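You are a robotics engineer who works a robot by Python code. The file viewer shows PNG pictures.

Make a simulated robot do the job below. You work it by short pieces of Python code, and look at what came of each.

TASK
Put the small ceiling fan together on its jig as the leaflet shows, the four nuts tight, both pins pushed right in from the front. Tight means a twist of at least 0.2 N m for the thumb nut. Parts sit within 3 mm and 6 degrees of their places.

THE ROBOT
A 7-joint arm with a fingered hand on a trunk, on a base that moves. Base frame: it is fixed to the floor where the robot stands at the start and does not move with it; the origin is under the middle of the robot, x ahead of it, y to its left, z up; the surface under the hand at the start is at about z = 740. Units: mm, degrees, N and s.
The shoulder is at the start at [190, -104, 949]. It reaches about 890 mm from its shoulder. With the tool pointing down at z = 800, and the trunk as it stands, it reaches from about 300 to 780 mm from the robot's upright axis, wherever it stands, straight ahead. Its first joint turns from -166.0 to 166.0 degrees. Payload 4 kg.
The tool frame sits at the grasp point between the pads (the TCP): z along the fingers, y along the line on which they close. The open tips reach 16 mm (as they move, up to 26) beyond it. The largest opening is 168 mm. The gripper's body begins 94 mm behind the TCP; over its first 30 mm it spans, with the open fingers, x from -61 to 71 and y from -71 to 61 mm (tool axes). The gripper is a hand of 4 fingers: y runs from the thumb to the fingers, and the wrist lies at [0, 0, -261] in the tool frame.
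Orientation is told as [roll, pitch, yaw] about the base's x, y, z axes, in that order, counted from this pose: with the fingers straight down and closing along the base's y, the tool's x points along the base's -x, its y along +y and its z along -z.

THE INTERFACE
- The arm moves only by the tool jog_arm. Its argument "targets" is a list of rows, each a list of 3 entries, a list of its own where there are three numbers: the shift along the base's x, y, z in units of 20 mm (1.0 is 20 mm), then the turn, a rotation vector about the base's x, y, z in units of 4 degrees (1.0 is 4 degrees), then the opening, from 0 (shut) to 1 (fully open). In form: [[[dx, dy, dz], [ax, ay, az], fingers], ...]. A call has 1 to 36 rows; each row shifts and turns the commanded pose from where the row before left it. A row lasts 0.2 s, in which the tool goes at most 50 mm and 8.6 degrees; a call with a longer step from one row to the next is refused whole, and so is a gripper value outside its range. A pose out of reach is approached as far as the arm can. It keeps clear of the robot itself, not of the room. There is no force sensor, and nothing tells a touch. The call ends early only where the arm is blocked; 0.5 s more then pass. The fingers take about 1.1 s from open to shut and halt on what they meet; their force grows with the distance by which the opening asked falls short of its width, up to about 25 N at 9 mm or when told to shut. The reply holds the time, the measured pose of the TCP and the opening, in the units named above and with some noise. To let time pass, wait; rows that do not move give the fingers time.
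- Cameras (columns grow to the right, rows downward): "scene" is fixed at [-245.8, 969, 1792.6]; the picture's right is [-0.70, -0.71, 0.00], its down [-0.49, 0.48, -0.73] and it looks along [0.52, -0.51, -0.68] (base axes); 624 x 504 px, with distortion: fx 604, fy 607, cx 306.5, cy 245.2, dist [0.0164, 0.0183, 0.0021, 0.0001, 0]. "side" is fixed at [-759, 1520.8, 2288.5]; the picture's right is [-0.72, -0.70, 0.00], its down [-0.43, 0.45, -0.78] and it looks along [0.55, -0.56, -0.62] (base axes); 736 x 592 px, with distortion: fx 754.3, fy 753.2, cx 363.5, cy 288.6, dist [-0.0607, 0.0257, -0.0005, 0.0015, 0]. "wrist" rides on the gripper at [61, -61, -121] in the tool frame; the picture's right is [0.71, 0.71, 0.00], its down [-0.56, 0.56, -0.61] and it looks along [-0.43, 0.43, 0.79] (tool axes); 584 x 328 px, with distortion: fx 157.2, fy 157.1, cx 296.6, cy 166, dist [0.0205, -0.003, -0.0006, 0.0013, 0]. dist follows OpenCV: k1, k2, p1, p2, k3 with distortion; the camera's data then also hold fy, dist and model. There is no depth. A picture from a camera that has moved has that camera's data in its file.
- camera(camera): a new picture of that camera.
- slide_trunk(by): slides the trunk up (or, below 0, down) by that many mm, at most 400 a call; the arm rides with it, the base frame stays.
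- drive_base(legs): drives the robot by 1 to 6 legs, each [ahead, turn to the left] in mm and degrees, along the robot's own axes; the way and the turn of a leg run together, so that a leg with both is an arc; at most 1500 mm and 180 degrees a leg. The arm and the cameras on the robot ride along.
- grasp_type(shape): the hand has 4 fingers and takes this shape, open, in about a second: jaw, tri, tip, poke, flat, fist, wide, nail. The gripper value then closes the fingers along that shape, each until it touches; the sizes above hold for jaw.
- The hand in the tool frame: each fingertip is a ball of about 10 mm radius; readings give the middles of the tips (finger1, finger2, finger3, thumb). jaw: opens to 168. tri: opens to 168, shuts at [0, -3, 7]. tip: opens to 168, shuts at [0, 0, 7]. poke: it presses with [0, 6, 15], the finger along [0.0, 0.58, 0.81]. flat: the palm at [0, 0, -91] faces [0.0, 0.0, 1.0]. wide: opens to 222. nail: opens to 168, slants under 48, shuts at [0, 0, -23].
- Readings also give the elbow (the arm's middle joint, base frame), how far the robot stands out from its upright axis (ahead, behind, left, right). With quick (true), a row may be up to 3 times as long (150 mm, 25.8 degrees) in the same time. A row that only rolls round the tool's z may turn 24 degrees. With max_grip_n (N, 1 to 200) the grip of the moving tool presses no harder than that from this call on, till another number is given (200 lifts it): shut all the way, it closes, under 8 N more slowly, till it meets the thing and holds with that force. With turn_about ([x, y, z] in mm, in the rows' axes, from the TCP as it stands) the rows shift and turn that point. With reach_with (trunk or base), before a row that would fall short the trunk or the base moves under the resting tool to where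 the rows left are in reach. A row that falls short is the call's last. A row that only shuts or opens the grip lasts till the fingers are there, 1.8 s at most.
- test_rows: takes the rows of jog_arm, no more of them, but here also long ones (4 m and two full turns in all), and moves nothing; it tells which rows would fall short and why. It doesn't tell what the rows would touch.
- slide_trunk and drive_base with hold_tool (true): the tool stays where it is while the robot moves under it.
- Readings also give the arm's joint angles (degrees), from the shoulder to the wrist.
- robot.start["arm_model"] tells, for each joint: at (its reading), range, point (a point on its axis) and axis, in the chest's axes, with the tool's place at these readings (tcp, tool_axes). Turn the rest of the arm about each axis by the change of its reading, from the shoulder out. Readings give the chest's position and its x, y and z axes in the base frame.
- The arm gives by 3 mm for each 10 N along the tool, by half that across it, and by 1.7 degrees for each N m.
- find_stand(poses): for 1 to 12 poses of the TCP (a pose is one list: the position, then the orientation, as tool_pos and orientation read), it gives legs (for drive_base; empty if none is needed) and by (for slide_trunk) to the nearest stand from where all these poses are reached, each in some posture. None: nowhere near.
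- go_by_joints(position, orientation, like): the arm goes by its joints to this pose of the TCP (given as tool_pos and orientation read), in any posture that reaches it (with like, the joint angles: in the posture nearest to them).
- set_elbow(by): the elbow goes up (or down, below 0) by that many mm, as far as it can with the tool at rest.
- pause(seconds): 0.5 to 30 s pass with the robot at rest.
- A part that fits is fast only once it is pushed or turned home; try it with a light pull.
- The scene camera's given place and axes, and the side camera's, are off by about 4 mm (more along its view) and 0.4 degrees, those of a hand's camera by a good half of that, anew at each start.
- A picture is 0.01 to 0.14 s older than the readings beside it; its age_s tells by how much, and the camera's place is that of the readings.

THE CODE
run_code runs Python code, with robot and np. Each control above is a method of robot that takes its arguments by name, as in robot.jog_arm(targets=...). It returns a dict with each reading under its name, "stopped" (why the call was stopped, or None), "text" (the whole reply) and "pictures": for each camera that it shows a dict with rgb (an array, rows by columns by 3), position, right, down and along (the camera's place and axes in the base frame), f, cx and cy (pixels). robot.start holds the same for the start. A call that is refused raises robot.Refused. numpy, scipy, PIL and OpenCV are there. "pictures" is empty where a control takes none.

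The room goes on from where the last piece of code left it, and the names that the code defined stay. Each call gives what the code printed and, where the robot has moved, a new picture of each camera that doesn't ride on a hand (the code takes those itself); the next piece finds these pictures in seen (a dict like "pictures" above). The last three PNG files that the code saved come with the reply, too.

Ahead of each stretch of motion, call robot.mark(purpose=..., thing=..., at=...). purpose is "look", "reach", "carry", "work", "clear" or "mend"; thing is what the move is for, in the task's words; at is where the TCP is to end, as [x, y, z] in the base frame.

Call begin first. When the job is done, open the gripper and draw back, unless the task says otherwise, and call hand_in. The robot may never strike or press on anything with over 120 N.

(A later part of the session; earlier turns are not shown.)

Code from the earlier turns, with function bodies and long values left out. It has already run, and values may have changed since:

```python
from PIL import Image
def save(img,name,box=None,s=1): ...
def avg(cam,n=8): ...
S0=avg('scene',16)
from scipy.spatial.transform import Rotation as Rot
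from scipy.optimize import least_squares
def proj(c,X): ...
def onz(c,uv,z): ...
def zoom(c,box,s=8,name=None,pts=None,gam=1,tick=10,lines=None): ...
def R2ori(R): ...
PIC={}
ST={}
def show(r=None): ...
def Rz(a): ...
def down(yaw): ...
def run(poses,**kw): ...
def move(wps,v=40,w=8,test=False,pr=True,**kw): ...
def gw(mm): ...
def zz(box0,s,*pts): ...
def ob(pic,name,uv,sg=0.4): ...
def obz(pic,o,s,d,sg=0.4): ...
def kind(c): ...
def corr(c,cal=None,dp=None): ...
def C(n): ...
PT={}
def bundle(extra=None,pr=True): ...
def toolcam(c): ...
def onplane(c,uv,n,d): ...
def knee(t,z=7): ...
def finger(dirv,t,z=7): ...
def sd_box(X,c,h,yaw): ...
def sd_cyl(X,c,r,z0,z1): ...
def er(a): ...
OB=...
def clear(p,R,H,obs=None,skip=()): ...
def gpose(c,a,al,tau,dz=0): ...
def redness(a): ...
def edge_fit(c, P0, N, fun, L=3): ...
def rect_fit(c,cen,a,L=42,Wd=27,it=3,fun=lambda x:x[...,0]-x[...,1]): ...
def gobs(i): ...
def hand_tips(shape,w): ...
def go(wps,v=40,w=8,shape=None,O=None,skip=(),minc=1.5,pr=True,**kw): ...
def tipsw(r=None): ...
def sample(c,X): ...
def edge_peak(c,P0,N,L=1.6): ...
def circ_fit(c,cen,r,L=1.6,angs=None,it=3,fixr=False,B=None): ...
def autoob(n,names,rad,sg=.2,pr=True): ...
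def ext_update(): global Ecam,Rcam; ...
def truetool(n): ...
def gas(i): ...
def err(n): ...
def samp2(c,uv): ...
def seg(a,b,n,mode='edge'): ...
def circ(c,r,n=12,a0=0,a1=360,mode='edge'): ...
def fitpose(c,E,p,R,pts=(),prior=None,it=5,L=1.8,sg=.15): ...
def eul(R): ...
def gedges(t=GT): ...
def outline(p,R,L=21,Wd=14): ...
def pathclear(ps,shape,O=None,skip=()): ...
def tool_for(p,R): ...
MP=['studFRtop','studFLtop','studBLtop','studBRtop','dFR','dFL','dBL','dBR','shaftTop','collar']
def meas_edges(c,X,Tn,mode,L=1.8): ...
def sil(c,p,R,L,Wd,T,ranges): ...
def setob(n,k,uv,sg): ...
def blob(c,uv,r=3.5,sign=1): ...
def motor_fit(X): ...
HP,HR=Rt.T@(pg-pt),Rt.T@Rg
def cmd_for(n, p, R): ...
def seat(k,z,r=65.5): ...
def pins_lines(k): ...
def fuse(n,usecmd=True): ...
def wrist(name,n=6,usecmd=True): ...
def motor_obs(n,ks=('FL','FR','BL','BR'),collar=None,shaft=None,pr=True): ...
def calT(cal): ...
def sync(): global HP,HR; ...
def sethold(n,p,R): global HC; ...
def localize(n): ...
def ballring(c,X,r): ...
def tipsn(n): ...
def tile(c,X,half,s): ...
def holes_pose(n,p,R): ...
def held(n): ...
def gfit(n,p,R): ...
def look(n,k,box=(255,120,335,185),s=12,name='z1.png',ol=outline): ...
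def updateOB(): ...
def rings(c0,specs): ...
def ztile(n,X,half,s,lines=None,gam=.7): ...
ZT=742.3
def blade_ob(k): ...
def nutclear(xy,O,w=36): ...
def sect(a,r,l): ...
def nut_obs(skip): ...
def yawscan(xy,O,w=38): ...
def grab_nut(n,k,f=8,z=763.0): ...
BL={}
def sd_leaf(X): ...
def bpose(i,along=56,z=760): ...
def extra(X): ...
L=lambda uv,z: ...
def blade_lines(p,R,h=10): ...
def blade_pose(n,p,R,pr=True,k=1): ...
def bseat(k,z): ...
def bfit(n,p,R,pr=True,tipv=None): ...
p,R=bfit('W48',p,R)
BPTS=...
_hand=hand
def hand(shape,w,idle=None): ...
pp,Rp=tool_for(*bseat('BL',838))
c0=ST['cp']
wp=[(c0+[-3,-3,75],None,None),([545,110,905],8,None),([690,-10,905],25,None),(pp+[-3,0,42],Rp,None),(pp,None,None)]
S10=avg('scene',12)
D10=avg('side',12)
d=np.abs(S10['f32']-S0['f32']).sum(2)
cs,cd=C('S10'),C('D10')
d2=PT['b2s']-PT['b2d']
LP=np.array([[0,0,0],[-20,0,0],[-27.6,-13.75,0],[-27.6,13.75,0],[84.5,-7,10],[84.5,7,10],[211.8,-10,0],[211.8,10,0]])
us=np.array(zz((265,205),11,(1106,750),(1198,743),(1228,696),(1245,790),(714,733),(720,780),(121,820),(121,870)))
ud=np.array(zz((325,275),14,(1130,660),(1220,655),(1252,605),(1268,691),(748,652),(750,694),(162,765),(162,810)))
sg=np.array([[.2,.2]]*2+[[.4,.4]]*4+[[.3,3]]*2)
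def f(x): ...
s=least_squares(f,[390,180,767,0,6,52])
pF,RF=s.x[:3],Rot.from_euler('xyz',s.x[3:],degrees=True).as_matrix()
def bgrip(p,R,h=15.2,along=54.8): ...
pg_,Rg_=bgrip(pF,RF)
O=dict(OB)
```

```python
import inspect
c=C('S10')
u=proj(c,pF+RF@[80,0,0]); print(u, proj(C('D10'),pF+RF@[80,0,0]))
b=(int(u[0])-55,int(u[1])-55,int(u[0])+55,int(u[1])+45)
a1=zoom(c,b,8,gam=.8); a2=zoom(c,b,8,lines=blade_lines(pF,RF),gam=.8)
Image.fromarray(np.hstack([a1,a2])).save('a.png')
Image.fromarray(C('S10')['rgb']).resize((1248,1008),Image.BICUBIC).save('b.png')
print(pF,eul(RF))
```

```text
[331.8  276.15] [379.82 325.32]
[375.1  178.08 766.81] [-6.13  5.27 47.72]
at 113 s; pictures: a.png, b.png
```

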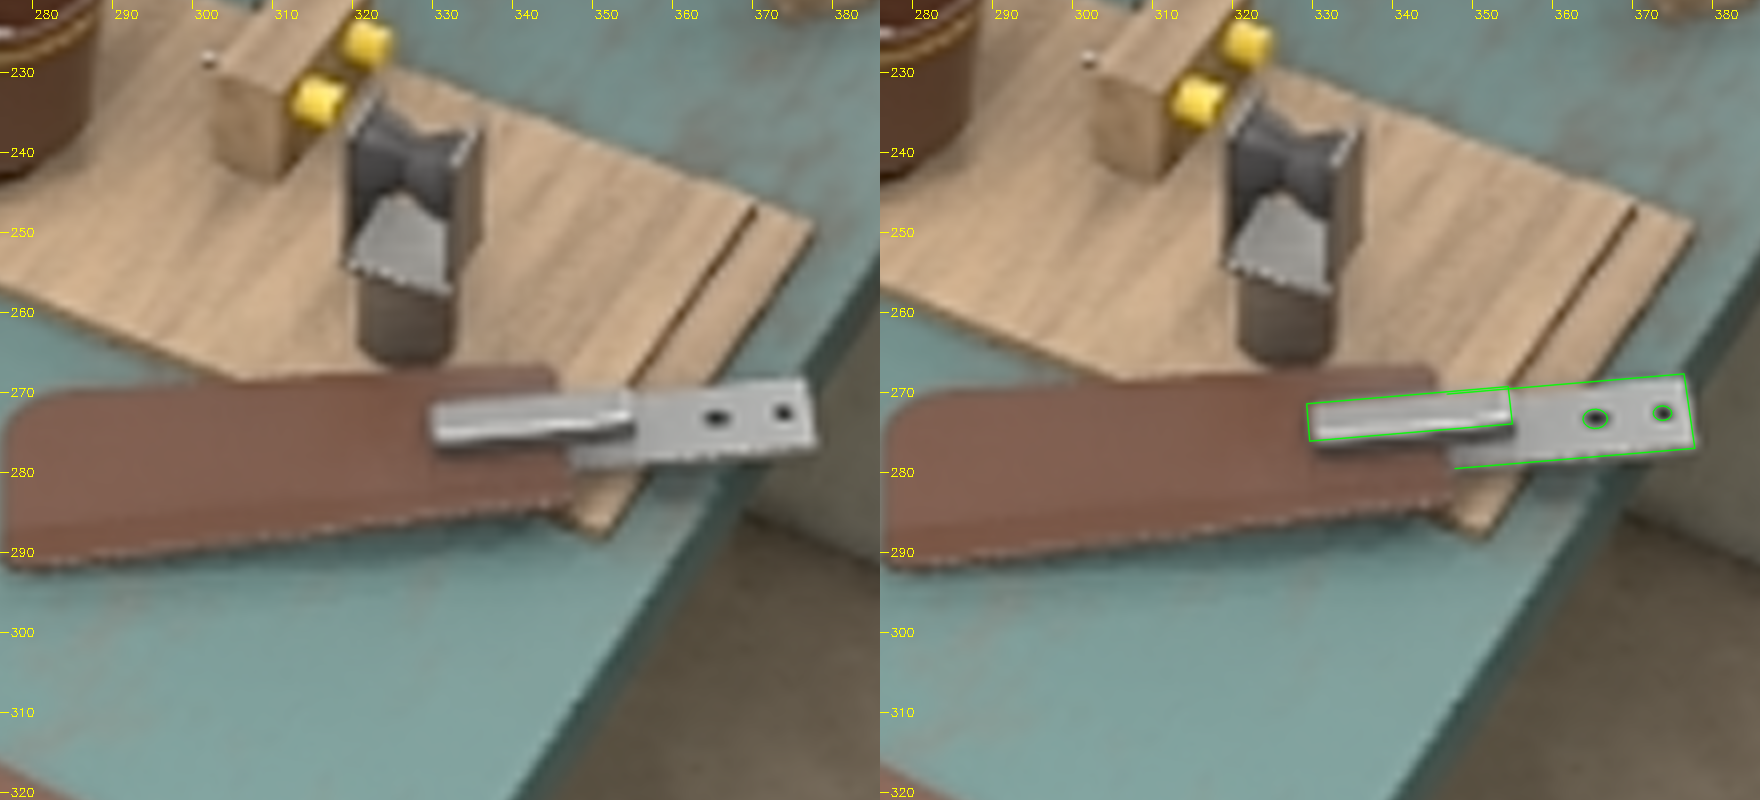

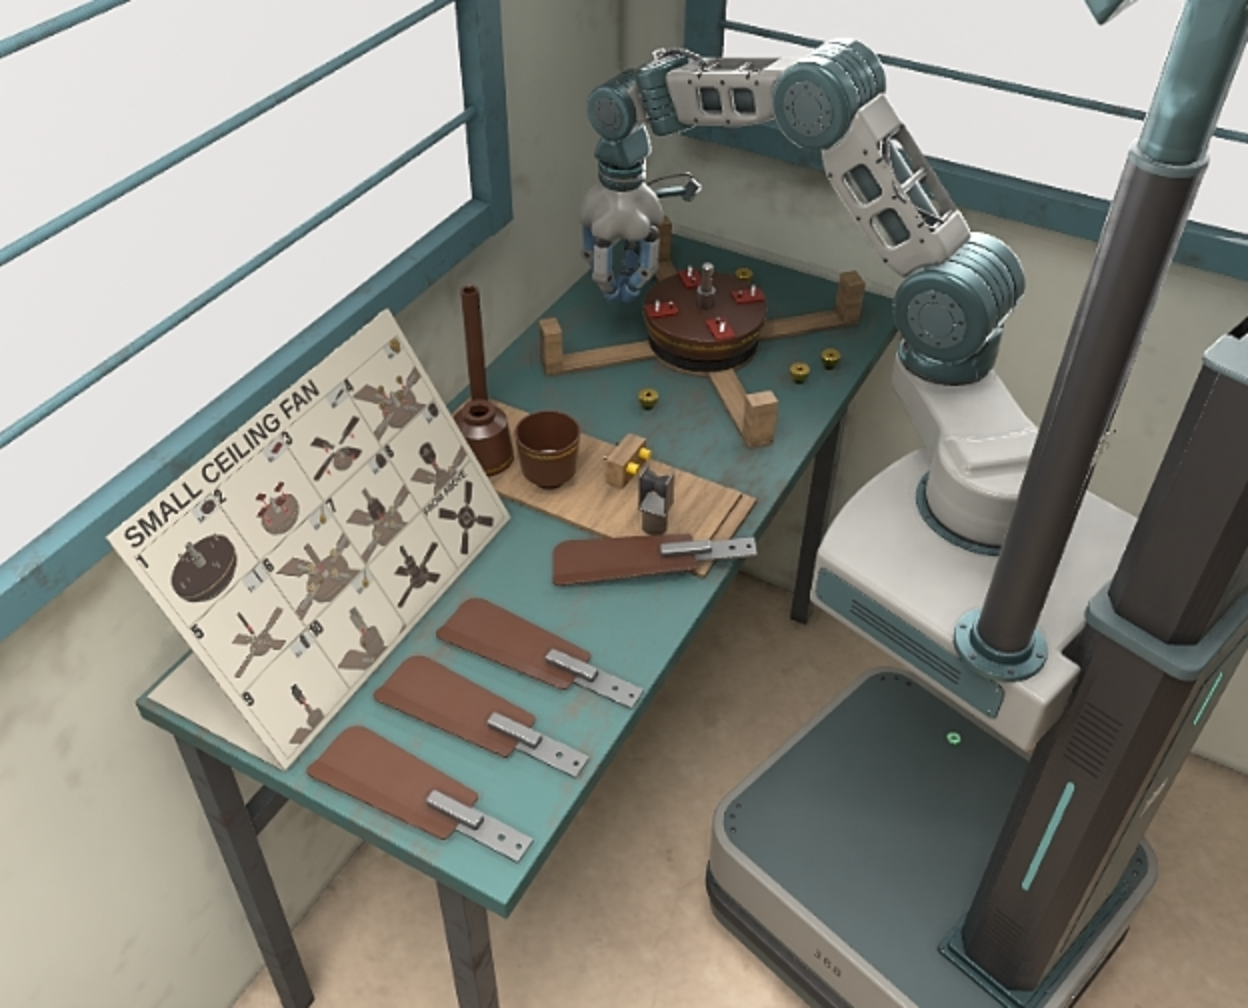

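```python
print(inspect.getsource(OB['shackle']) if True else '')
for w in (66,70):
  for sh in (0,-3):
    for dy in (0,-4,-8):
        p=np.r_[(pF+(54.8+sh)*er(47.9))[:2],778]
        print(w,sh,dy,clear(p,down(47.9-90+dy),hand('jaw',w))[:3])
print(knee(44,7),knee(16,7))
```

```text
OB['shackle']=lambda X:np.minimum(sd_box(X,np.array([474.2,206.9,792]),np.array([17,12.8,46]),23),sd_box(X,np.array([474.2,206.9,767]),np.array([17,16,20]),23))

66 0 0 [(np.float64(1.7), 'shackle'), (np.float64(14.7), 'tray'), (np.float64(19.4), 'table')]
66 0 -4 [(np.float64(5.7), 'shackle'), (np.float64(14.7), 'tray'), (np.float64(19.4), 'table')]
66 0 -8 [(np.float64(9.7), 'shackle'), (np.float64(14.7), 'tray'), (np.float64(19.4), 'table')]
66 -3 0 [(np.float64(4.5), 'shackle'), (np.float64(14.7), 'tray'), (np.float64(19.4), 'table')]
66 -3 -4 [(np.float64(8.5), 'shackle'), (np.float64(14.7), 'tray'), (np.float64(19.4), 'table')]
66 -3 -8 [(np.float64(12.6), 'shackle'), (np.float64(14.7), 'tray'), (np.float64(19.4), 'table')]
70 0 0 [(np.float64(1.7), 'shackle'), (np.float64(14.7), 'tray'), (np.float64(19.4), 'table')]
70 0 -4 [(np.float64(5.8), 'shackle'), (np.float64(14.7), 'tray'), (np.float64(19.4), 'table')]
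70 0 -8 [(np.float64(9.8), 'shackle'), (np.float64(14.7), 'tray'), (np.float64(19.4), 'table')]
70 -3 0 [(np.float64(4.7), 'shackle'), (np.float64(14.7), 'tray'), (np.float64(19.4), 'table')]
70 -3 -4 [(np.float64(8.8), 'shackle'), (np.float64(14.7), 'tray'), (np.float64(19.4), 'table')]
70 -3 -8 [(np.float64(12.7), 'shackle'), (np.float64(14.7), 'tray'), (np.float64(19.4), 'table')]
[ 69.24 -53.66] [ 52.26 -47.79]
at 113 s; pictures: none, as the robot has not moved
```

```python
pg=np.r_[(pF+52*er(47.9))[:2],778]
robot.mark(purpose='mend',thing='dropped blade',at=[float(x) for x in pg])
go([((690,40,885),None,gw(20)),((pg[0]+8,pg[1]-4,885),down(-44),gw(70)),((pg[0],pg[1],858),None,None)],v=40,shape='jaw')
show(); wrist('W50')
c=C('W50'); 
a=zoom(c,(150,20,450,328),4,lines=blade_lines(pF,RF),gam=.8); Image.fromarray(a).save('a.png')
```

```text
clearance (np.float64(15.4), 'shackle', 33)
t 115.6 pos [408.0, 215.6, 857.7] ori [0.1, -0.3, -43.9] w 69.0 stop None
   q [14.0, -85.9, 0.7, 133.1, 0.3, 46.4, 25.5] tips [[44.5, 1.2, 7.2], [0.2, 45.0, 6.6], [-44.1, 0.1, 6.9], [-0.1, -44.0, 7.7]] trunk [-513.0, 77.0]
   cmd [409.96 216.66 858.  ] [  0.   0. -44.] meas-cmd [-1.96 -1.06 -0.3 ]
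t 115.6 pos [408.0, 215.6, 857.7] ori [0.1, -0.3, -43.9] w 69.0 stop None
   q [14.0, -85.9, 0.7, 133.1, 0.3, 46.4, 25.5] tips [[44.5, 1.2, 7.2], [0.2, 45.0, 6.6], [-44.1, 0.1, 6.9], [-0.1, -44.0, 7.7]] trunk [-513.0, 77.0]
   cmd [409.96 216.66 858.  ] [  0.   0. -44.] meas-cmd [-1.96 -1.06 -0.3 ]
at 116 s; pictures: scene, side, a.png
```

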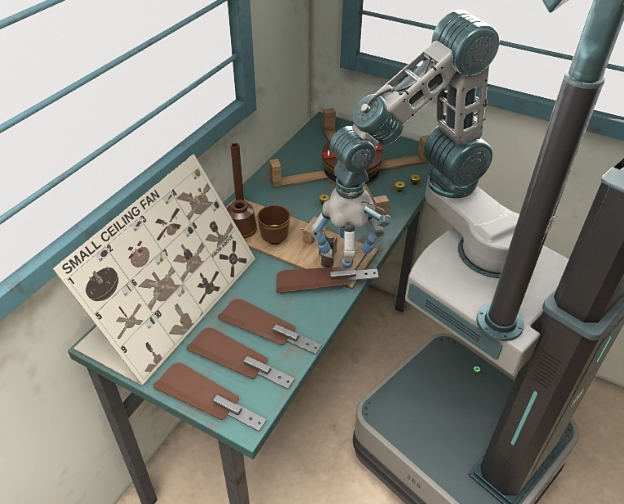

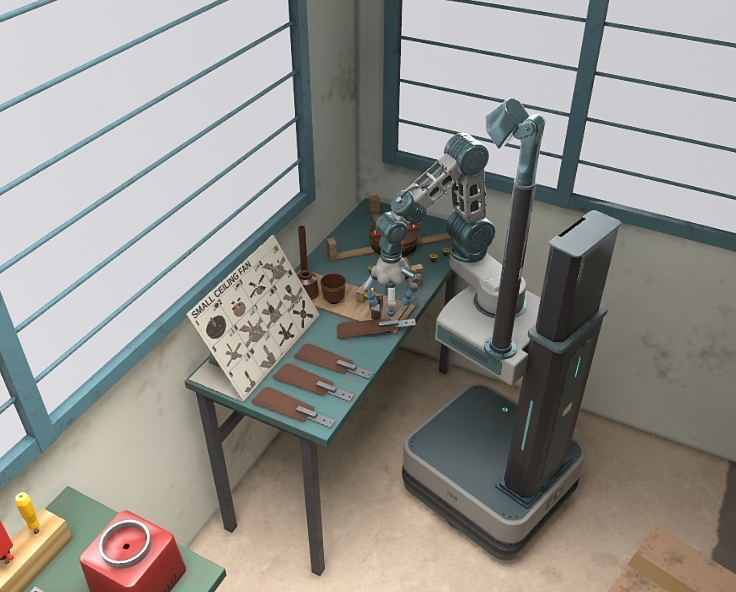

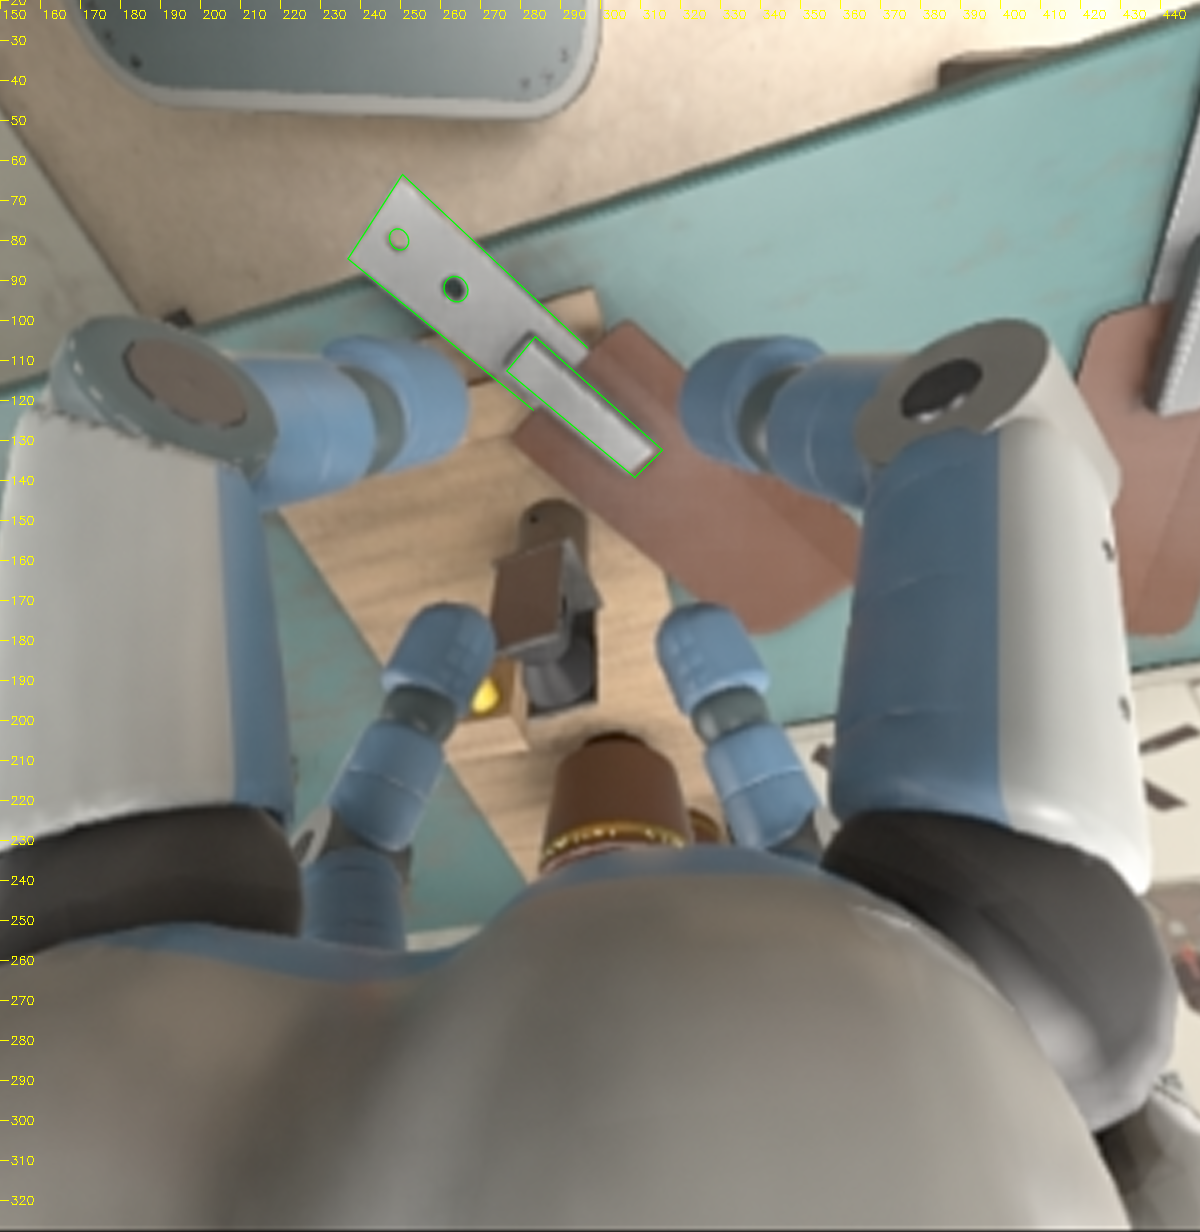

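```python
def boxlines(c0,h,yaw):
    R=Rz(yaw); V=lambda a,b,d:np.array(c0)+R@(np.array([a,b,d])*h)
    L=[[V(-1,-1,s),V(1,-1,s),V(1,1,s),V(-1,1,s),V(-1,-1,s)] for s in(-1,1)]
    L+=[[V(a,b,-1),V(a,b,1)] for a in(-1,1) for b in(-1,1)]
    return [np.array(l) for l in L]
def fit2(views,p,R,prior=None,it=5,L=1.8,sg=.15):
    # views: list of (camera, E, weight)
    p=np.array(p,float)
    for _ in range(it):
        M=[]
        for c,E,w in views:
            X=np.array([e[0] for e in E]); Tn=np.array([e[1] for e in E]); q,n=meas_edges(c,X@R.T+p,Tn@R.T,[e[2] for e in E],L); M.append((c,X,q,n,w))
        def f(x):
            RR=Rot.from_rotvec(np.radians(x[3:])).as_matrix()@R; pp=p+x[:3]
            r=[((proj(c,X@RR.T+pp)-q)*n).sum(1)/sg*w for c,X,q,n,w in M]
            if prior: r.append(prior(pp,RR))
            return np.concatenate(r)
        s=least_squares(f,np.zeros(6),loss='soft_l1'); p=p+s.x[:3]; R=Rot.from_rotvec(np.radians(s.x[3:])).as_matrix()@R
    cov=np.linalg.inv(s.jac.T@s.jac+1e-9*np.eye(6))
    return p,R,(s.fun*sg).std(),np.sqrt(np.diag(cov))
EI=seg((-24,13.75,0),(22,13.75,0),12)+seg((-24,-13.75,0),(22,-13.75,0),12)+seg((-27.63,-11,0),(-27.63,11,0),8)+circ((0,0,0),3.8,14)
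ER=seg((30,7,10),(80,7,10),10)+seg((30,-7,10),(80,-7,10),10)
p2,R2,rs,sd=fit2([(C('W50'),EI,1),(C('S10'),EI,.6)],pF,RF)
print(p2,eul(R2),rs,sd)
c=C('W50')
a=zoom(c,(225,55,375,215),7,lines=blade_lines(p2,R2)+boxlines([474.2,206.9,792],np.array([17,12.8,46]),23),gam=.7); Image.fromarray(a).save('a.png')
a=zoom(c,(255,135,325,215),12,gam=.6); Image.fromarray(a).save('b.png')
```

```text
[375.56 177.04 764.91] [-2.21  7.13 47.78] 0.26449202861087484 [0.07 0.1  0.29 0.82 0.75 0.33]
at 116 s; pictures: a.png, b.png
```

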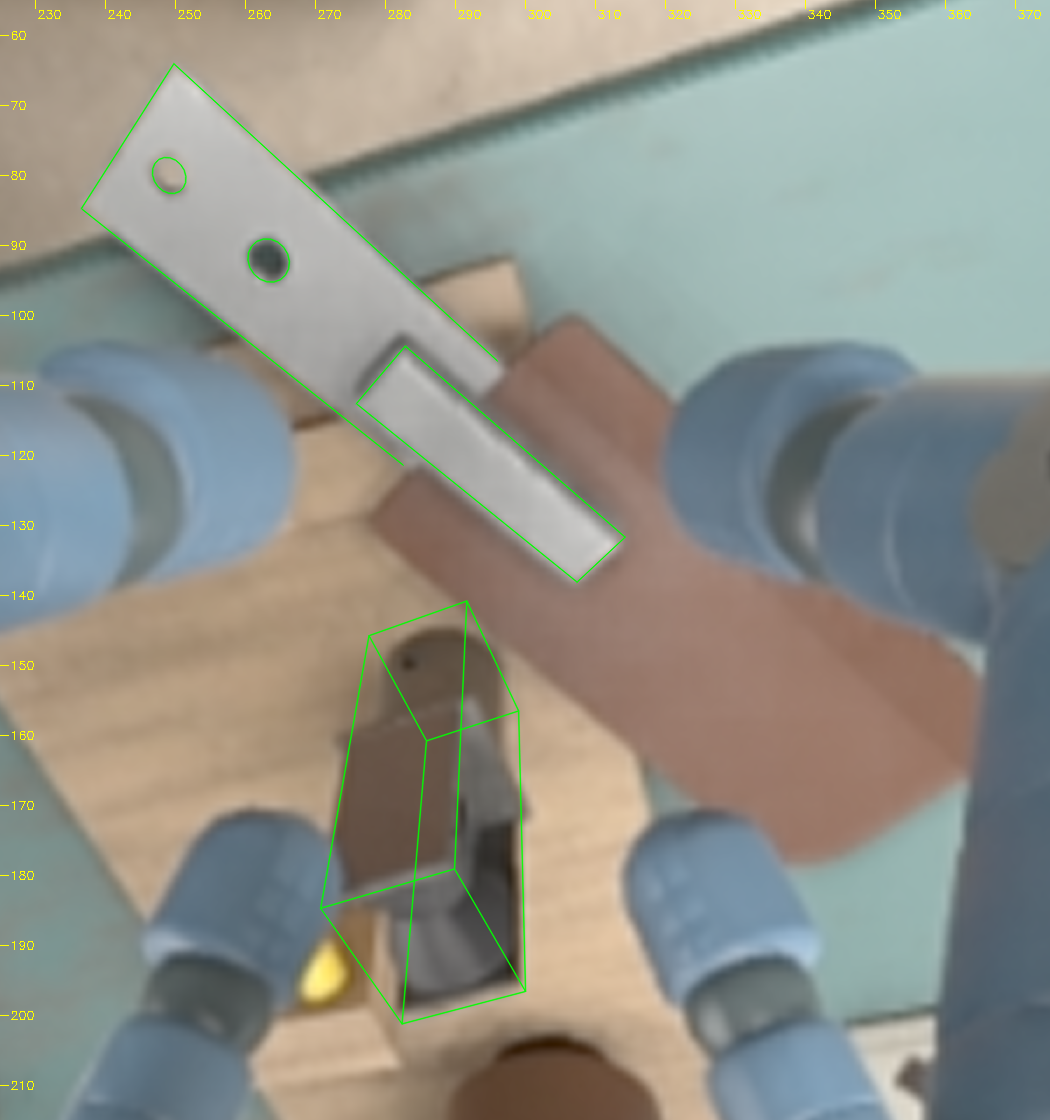

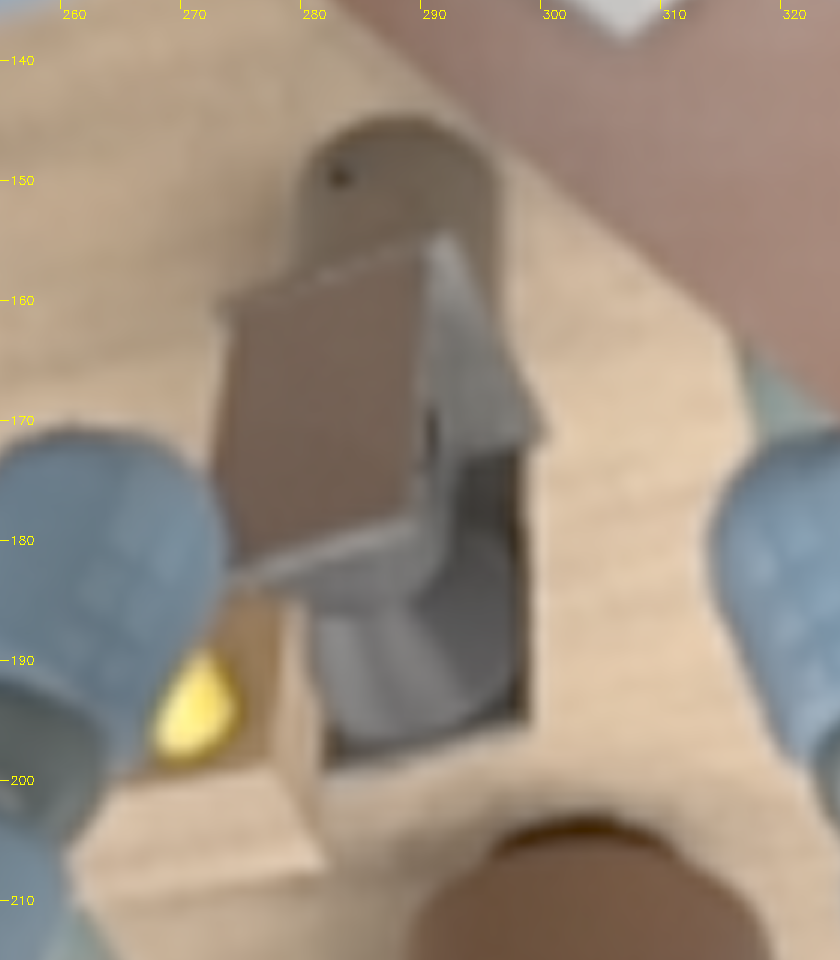

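```python
c=C('W50')
for uv in [(282,95),(298,92),(255,104),(267,116),(274,114.5)]:
    X=onz(c,uv,759.3); print(uv,X,(Rz(47.8).T@(X-p2))[:2])
p3,R3,rs,sd=fit2([(C('W50'),EI+ER,1)],p2,R2,prior=lambda pp,RR:np.array([(eul(RR)[1]-5.7)/.3,(eul(RR)[0]-1)/1.5,(pp[2]-766)/.4])); print(p3,eul(R3),rs,sd,err('W50'))
pt,Rt=truetool('W50')
tg=np.r_[(p3+53*er(eul(R3)[2]))[:2],778.3]
pc=ST['cp']+(tg-pt); print(tg,pc, clear(tg,ST['cR'],hand('jaw',70))[:2])
go([((pc[0],pc[1],800),None,None)],v=20,shape='jaw',minc=1)
show(); wrist('W51'); c=C('W51')
a=zoom(c,(190,30,400,240),5,lines=blade_lines(p3,R3)+boxlines([474.2,206.9,792],np.array([17,12.8,46]),23),gam=.7); Image.fromarray(a).save('a.png')
```

```text
(282, 95) [379.69 199.63 759.3 ] [19.5  12.12]
(298, 92) [375.65 220.11 759.3 ] [31.96 28.86]
(255, 104) [391.8  163.32 759.3 ] [  0.74 -21.24]
(267, 116) [407.65 177.74 759.3 ] [ 22.07 -23.3 ]
(274, 114.5) [405.29 187.66 759.3 ] [ 27.83 -14.89]
[375.47 177.31 765.97] [ 1.12  6.12 47.73] 0.3338140613906181 [0.08 0.11 0.37 0.57 0.59 0.21] [-0.84 -0.42 -0.36]
[411.12 216.53 778.3 ] [411.96 216.95 778.66] [(np.float64(5.7), 'shackle'), (np.float64(15.0), 'tray')]
clearance (np.float64(4.9), 'shackle', 8)
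t 116.8 pos [411.9, 216.8, 799.6] ori [0.0, -0.1, -43.9] w 69.0 stop None
   q [15.4, -86.7, 11.2, 134.8, 0.2, 34.2, 24.9] tips [[44.5, 1.2, 7.2], [0.2, 45.0, 6.6], [-44.1, 0.1, 6.9], [-0.1, -44.0, 7.7]] trunk [-513.0, 77.0]
   cmd [411.96 216.95 800.  ] [  0.   0. -44.] meas-cmd [-0.06 -0.15 -0.4 ]
t 116.8 pos [411.9, 216.8, 799.6] ori [0.0, -0.1, -43.9] w 69.0 stop None
   q [15.4, -86.7, 11.2, 134.8, 0.2, 34.2, 24.9] tips [[44.5, 1.2, 7.2], [0.2, 45.0, 6.6], [-44.1, 0.1, 6.9], [-0.1, -44.0, 7.7]] trunk [-513.0, 77.0]
   cmd [411.96 216.95 800.  ] [  0.   0. -44.] meas-cmd [-0.06 -0.15 -0.4 ]
at 117 s; pictures: scene, side, a.png
```

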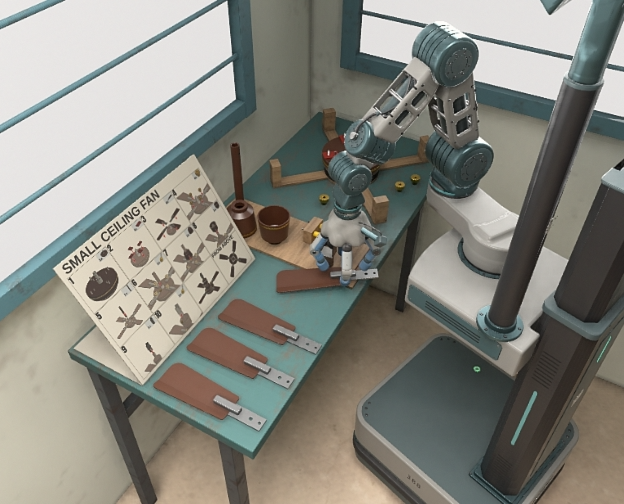

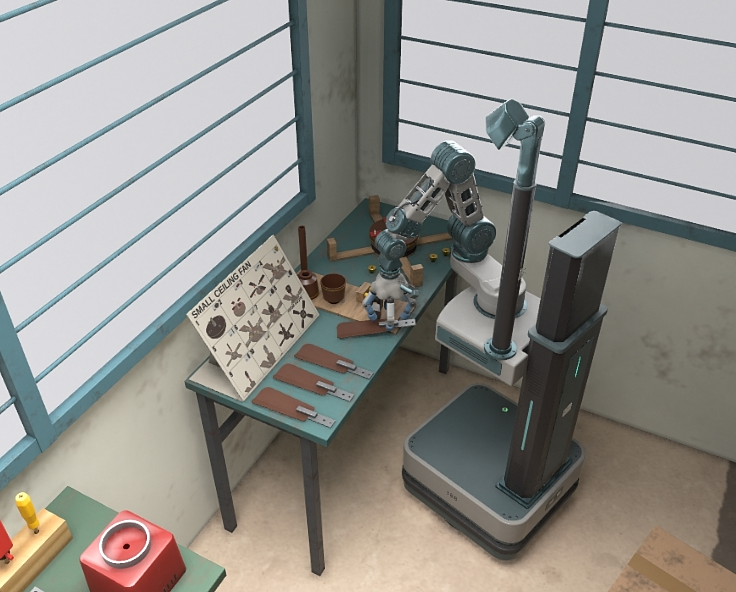

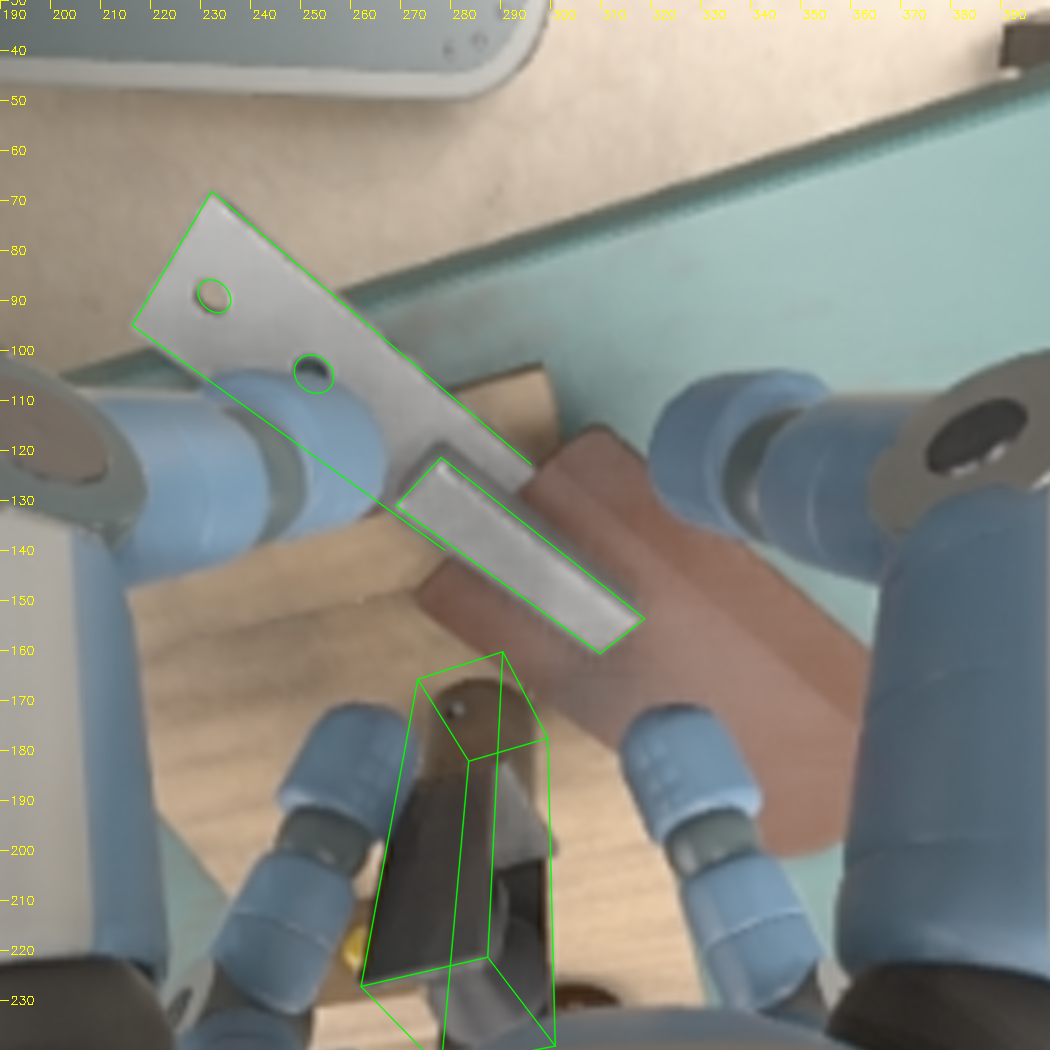

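```python
print(BPTS.round(1).tolist()[:60])
t=[zoom(C('W51'),(285,105,335,155),12,gam=.8),zoom(C('W50'),(283,90,333,140),12,gam=.8),zoom(C('S10'),(320,250,370,300),12,gam=.8)]
Image.fromarray(np.hstack(t)).save('a.png')
t=[zoom(C('W51'),(260,125,310,175),12,gam=.8),zoom(C('W50'),(260,105,310,155),12,gam=.8),zoom(C('W50'),(410,80,460,130),12,gam=.8)]
Image.fromarray(np.hstack(t)).save('b.png')
```

```text
[[-27.0, -14.0, -1.0, 2.5], [-27.0, -7.0, -1.0, 2.5], [-27.0, 0.0, -1.0, 2.5], [-27.0, 7.0, -1.0, 2.5], [-27.0, 14.0, -1.0, 2.5], [-13.0, -14.0, -1.0, 2.5], [-13.0, -7.0, -1.0, 2.5], [-13.0, 0.0, -1.0, 2.5], [-13.0, 7.0, -1.0, 2.5], [-13.0, 14.0, -1.0, 2.5], [1.0, -14.0, -1.0, 2.5], [1.0, -7.0, -1.0, 2.5], [1.0, 0.0, -1.0, 2.5], [1.0, 7.0, -1.0, 2.5], [1.0, 14.0, -1.0, 2.5], [15.0, -14.0, -1.0, 2.5], [15.0, -7.0, -1.0, 2.5], [15.0, 0.0, -1.0, 2.5], [15.0, 7.0, -1.0, 2.5], [15.0, 14.0, -1.0, 2.5], [29.0, -14.0, -1.0, 2.5], [29.0, -7.0, -1.0, 2.5], [29.0, 0.0, -1.0, 2.5], [29.0, 7.0, -1.0, 2.5], [29.0, 14.0, -1.0, 2.5], [43.0, -28.1, -1.0, 2.5], [43.0, -14.0, -1.0, 2.5], [43.0, 0.0, -1.0, 2.5], [43.0, 14.0, -1.0, 2.5], [43.0, 28.1, -1.0, 2.5], [57.0, -29.0, -1.0, 2.5], [57.0, -14.5, -1.0, 2.5], [57.0, 0.0, -1.0, 2.5], [57.0, 14.5, -1.0, 2.5], [57.0, 29.0, -1.0, 2.5], [71.0, -29.9, -1.0, 2.5], [71.0, -14.9, -1.0, 2.5], [71.0, 0.0, -1.0, 2.5], [71.0, 14.9, -1.0, 2.5], [71.0, 29.9, -1.0, 2.5], [85.0, -30.8, -1.0, 2.5], [85.0, -15.4, -1.0, 2.5], [85.0, 0.0, -1.0, 2.5], [85.0, 15.4, -1.0, 2.5], [85.0, 30.8, -1.0, 2.5], [99.0, -31.7, -1.0, 2.5], [99.0, -15.8, -1.0, 2.5], [99.0, 0.0, -1.0, 2.5], [99.0, 15.8, -1.0, 2.5], [99.0, 31.7, -1.0, 2.5], [113.0, -32.6, -1.0, 2.5], [113.0, -16.3, -1.0, 2.5], [113.0, 0.0, -1.0, 2.5], [113.0, 16.3, -1.0, 2.5], [113.0, 32.6, -1.0, 2.5], [127.0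, -33.5, -1.0, 2.5], [127.0, -16.8, -1.0, 2.5], [127.0, 0.0, -1.0, 2.5], [127.0, 16.8, -1.0, 2.5], [127.0, 33.5, -1.0, 2.5]]
at 117 s; pictures: a.png, b.png
```

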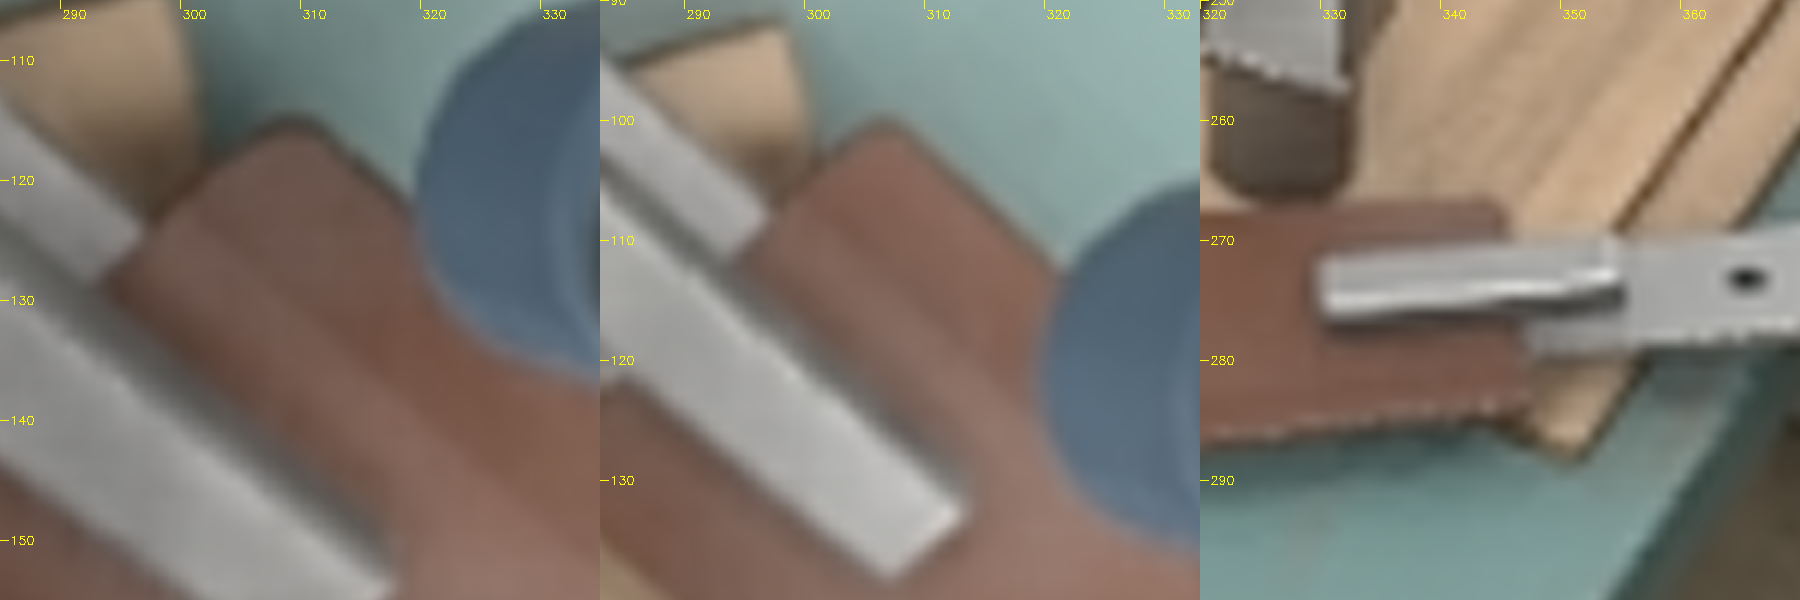

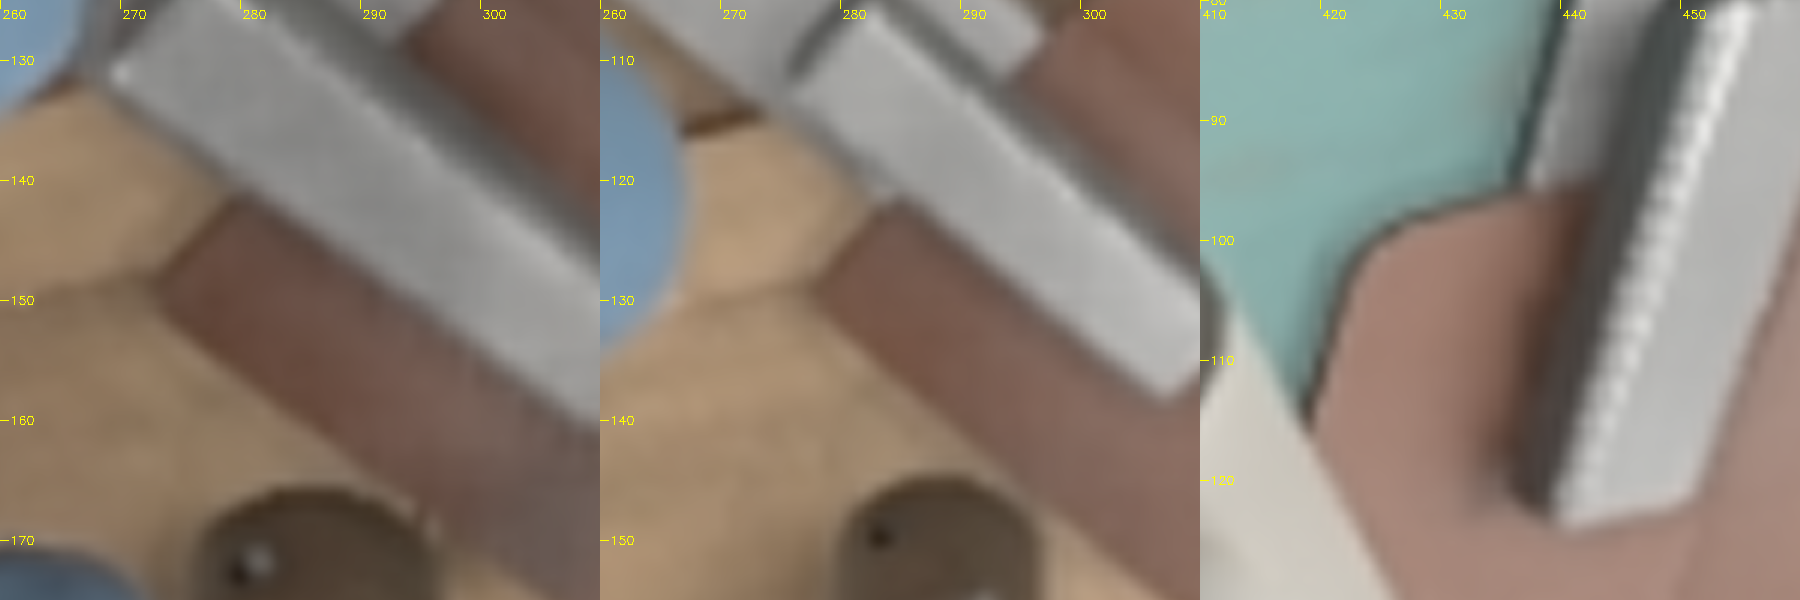

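```python
def edge_h(views,p,R,x0,x1,y0,z0,slope=0,L=2.5):
    y,z=y0,z0
    for it in range(4):
        M=[]
        for c in views:
            xs=np.linspace(x0,x1,8); X=np.c_[xs,y+slope*(xs-x0),np.full(8,z)]; T=np.tile([1,slope,0],(8,1))
            q,n=meas_edges(c,X@R.T+p,T@R.T,['edge']*8,L); M.append((c,q,n))
        f=lambda v:np.concatenate([((proj(c,np.c_[xs,v[0]+slope*(xs-x0),np.full(8,v[1])]@R.T+p)-q)*n).sum(1) for c,q,n in M])
        s=least_squares(f,[y,z],loss='soft_l1',f_scale=.2); y,z=s.x
    return round(y,2),round(z,2),s.fun.std().round(2)
PIC['S11']=avg('scene',10)
p4,R4,rs,sd=fit2([(C('W51'),seg((-24,13.75,0),(38,13.75,0),12)+seg((-24,-13.75,0),(-8,-13.75,0),6)+seg((-27.63,-11,0),(-27.63,11,0),8)+ER,1),(C('W50'),EI+ER,1)],p3,R3,prior=lambda pp,RR:np.array([(eul(RR)[1]-5.7)/.3,(eul(RR)[0]-1)/1.5,(pp[2]-766)/.4])); print(p4,eul(R4),rs)
V=[C('W50'),C('S10')]
print('iron left',edge_h(V,p4,R4,-20,20,13.75,0))
print('iron right',edge_h(V,p4,R4,-20,20,-13.75,0))
print('sheet left',edge_h(V,p4,R4,50,68,29,3,.06))
print('sheet right',edge_h(V,p4,R4,55,90,-29,0,-.06))
print('sheet left far',edge_h(V,p4,R4,140,170,34,5,.06))
print('sheet right far',edge_h(V,p4,R4,120,150,-33,0,-.06))
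print('rib right',edge_h(V,p4,R4,50,80,-7,10))
for n in('W50','W51'):
    c=C(n)
    for uv in {'W50':[(293.8,111.8),(297.2,108),(300.5,104.7),(306.6,99),(284.6,121.3),(277,129.3)],'W51':[(293.5,128.7),(297,124.6),(300.5,120.3),(309.8,113.6),(280,141),(272,149.7)]}[n]:
        print(n,uv,[ (R4.T@(onplane(c,uv,R4[:,2],R4[:,2]@p4+h)-p4))[:2].round(1) for h in(0,2,4,6)])
```

```text
[374.79 178.38 770.11] [ 3.14  8.17 47.2 ] 0.4832187201398426
iron left (np.float64(11.78), np.float64(-6.9), np.float64(0.27))
iron right (np.float64(-15.54), np.float64(-3.94), np.float64(0.27))
sheet left (np.float64(31.0), np.float64(-0.44), np.float64(0.17))
sheet right (np.float64(-31.22), np.float64(0.59), np.float64(0.76))
sheet left far (np.float64(28.23), np.float64(-9.02), np.float64(0.94))
sheet right far (np.float64(-34.16), np.float64(2.95), np.float64(0.86))
rib right (np.float64(-6.81), np.float64(8.91), np.float64(0.11))
W50 (293.8, 111.8) [array([43.9,  7.1]), array([43.1,  7.8]), array([42.3,  8.5]), array([41.5,  9.1])]
W50 (297.2, 108) [array([43.5, 14. ]), array([42.7, 14.6]), array([41.9, 15.2]), array([41.1, 15.8])]
W50 (300.5, 104.7) [array([43.5, 20.1]), array([42.7, 20.6]), array([42. , 21.2]), array([41.2, 21.7])]
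W50 (306.6, 99) [array([43.9, 30.5]), array([43.1, 31. ]), array([42.3, 31.4]), array([41.5, 31.8])]
W50 (284.6, 121.3) [array([ 44.2, -11.8]), array([ 43.4, -11. ]), array([ 42.6, -10.1]), array([41.8, -9.2])]
W50 (277, 129.3) [array([ 44.7, -29. ]), array([ 43.9, -28. ]), array([ 43.1, -27. ]), array([ 42.3, -25.9])]
W51 (293.5, 128.7) [array([44.4,  7.4]), array([43.5,  8.3]), array([42.5,  9.2]), array([41.5, 10. ])]
W51 (297, 124.6) [array([43.7, 13.3]), array([42.8, 14.1]), array([41.8, 14.9]), array([40.9, 15.7])]
W51 (300.5, 120.3) [array([42.9, 19.2]), array([42. , 19.9]), array([41. , 20.6]), array([40.1, 21.3])]
W51 (309.8, 113.6) [array([44.4, 30.3]), array([43.5, 30.9]), array([42.5, 31.4]), array([41.5, 32. ])]
W51 (280, 141) [array([ 44.3, -14.1]), array([ 43.3, -12.9]), array([ 42.3, -11.7]), array([ 41.4, -10.6])]
W51 (272, 149.7) [array([ 45.5, -29.8]), array([ 44.5, -28.4]), array([ 43.5, -27. ]), array([ 42.5, -25.6])]
at 117 s; pictures: none, as the robot has not moved
```

```python
def bl(i): s_,a=BL[i]; return np.r_[s_[:2],745.9],Rz(a)
a=zoom(C('W50'),(400,20,584,200),6,gam=.8); b=zoom(C('W51'),(400,20,584,200),6,gam=.8)
Image.fromarray(a).save('a.png'); Image.fromarray(b).save('b.png')
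print(BL)
```

```text
{1: (array([366.46, 308.12, 745.6 ]), np.float64(11.970280927466183)), 2: (array([333.64, 410.68, 745.6 ]), np.float64(16.70653704456234)), 3: (array([312.5 , 511.58, 745.6 ]), np.float64(16.594406652606388)), 4: (array([281.3 , 615.46, 745.6 ]), np.float64(16.61330122755133))}
at 117 s; pictures: a.png, b.png
```

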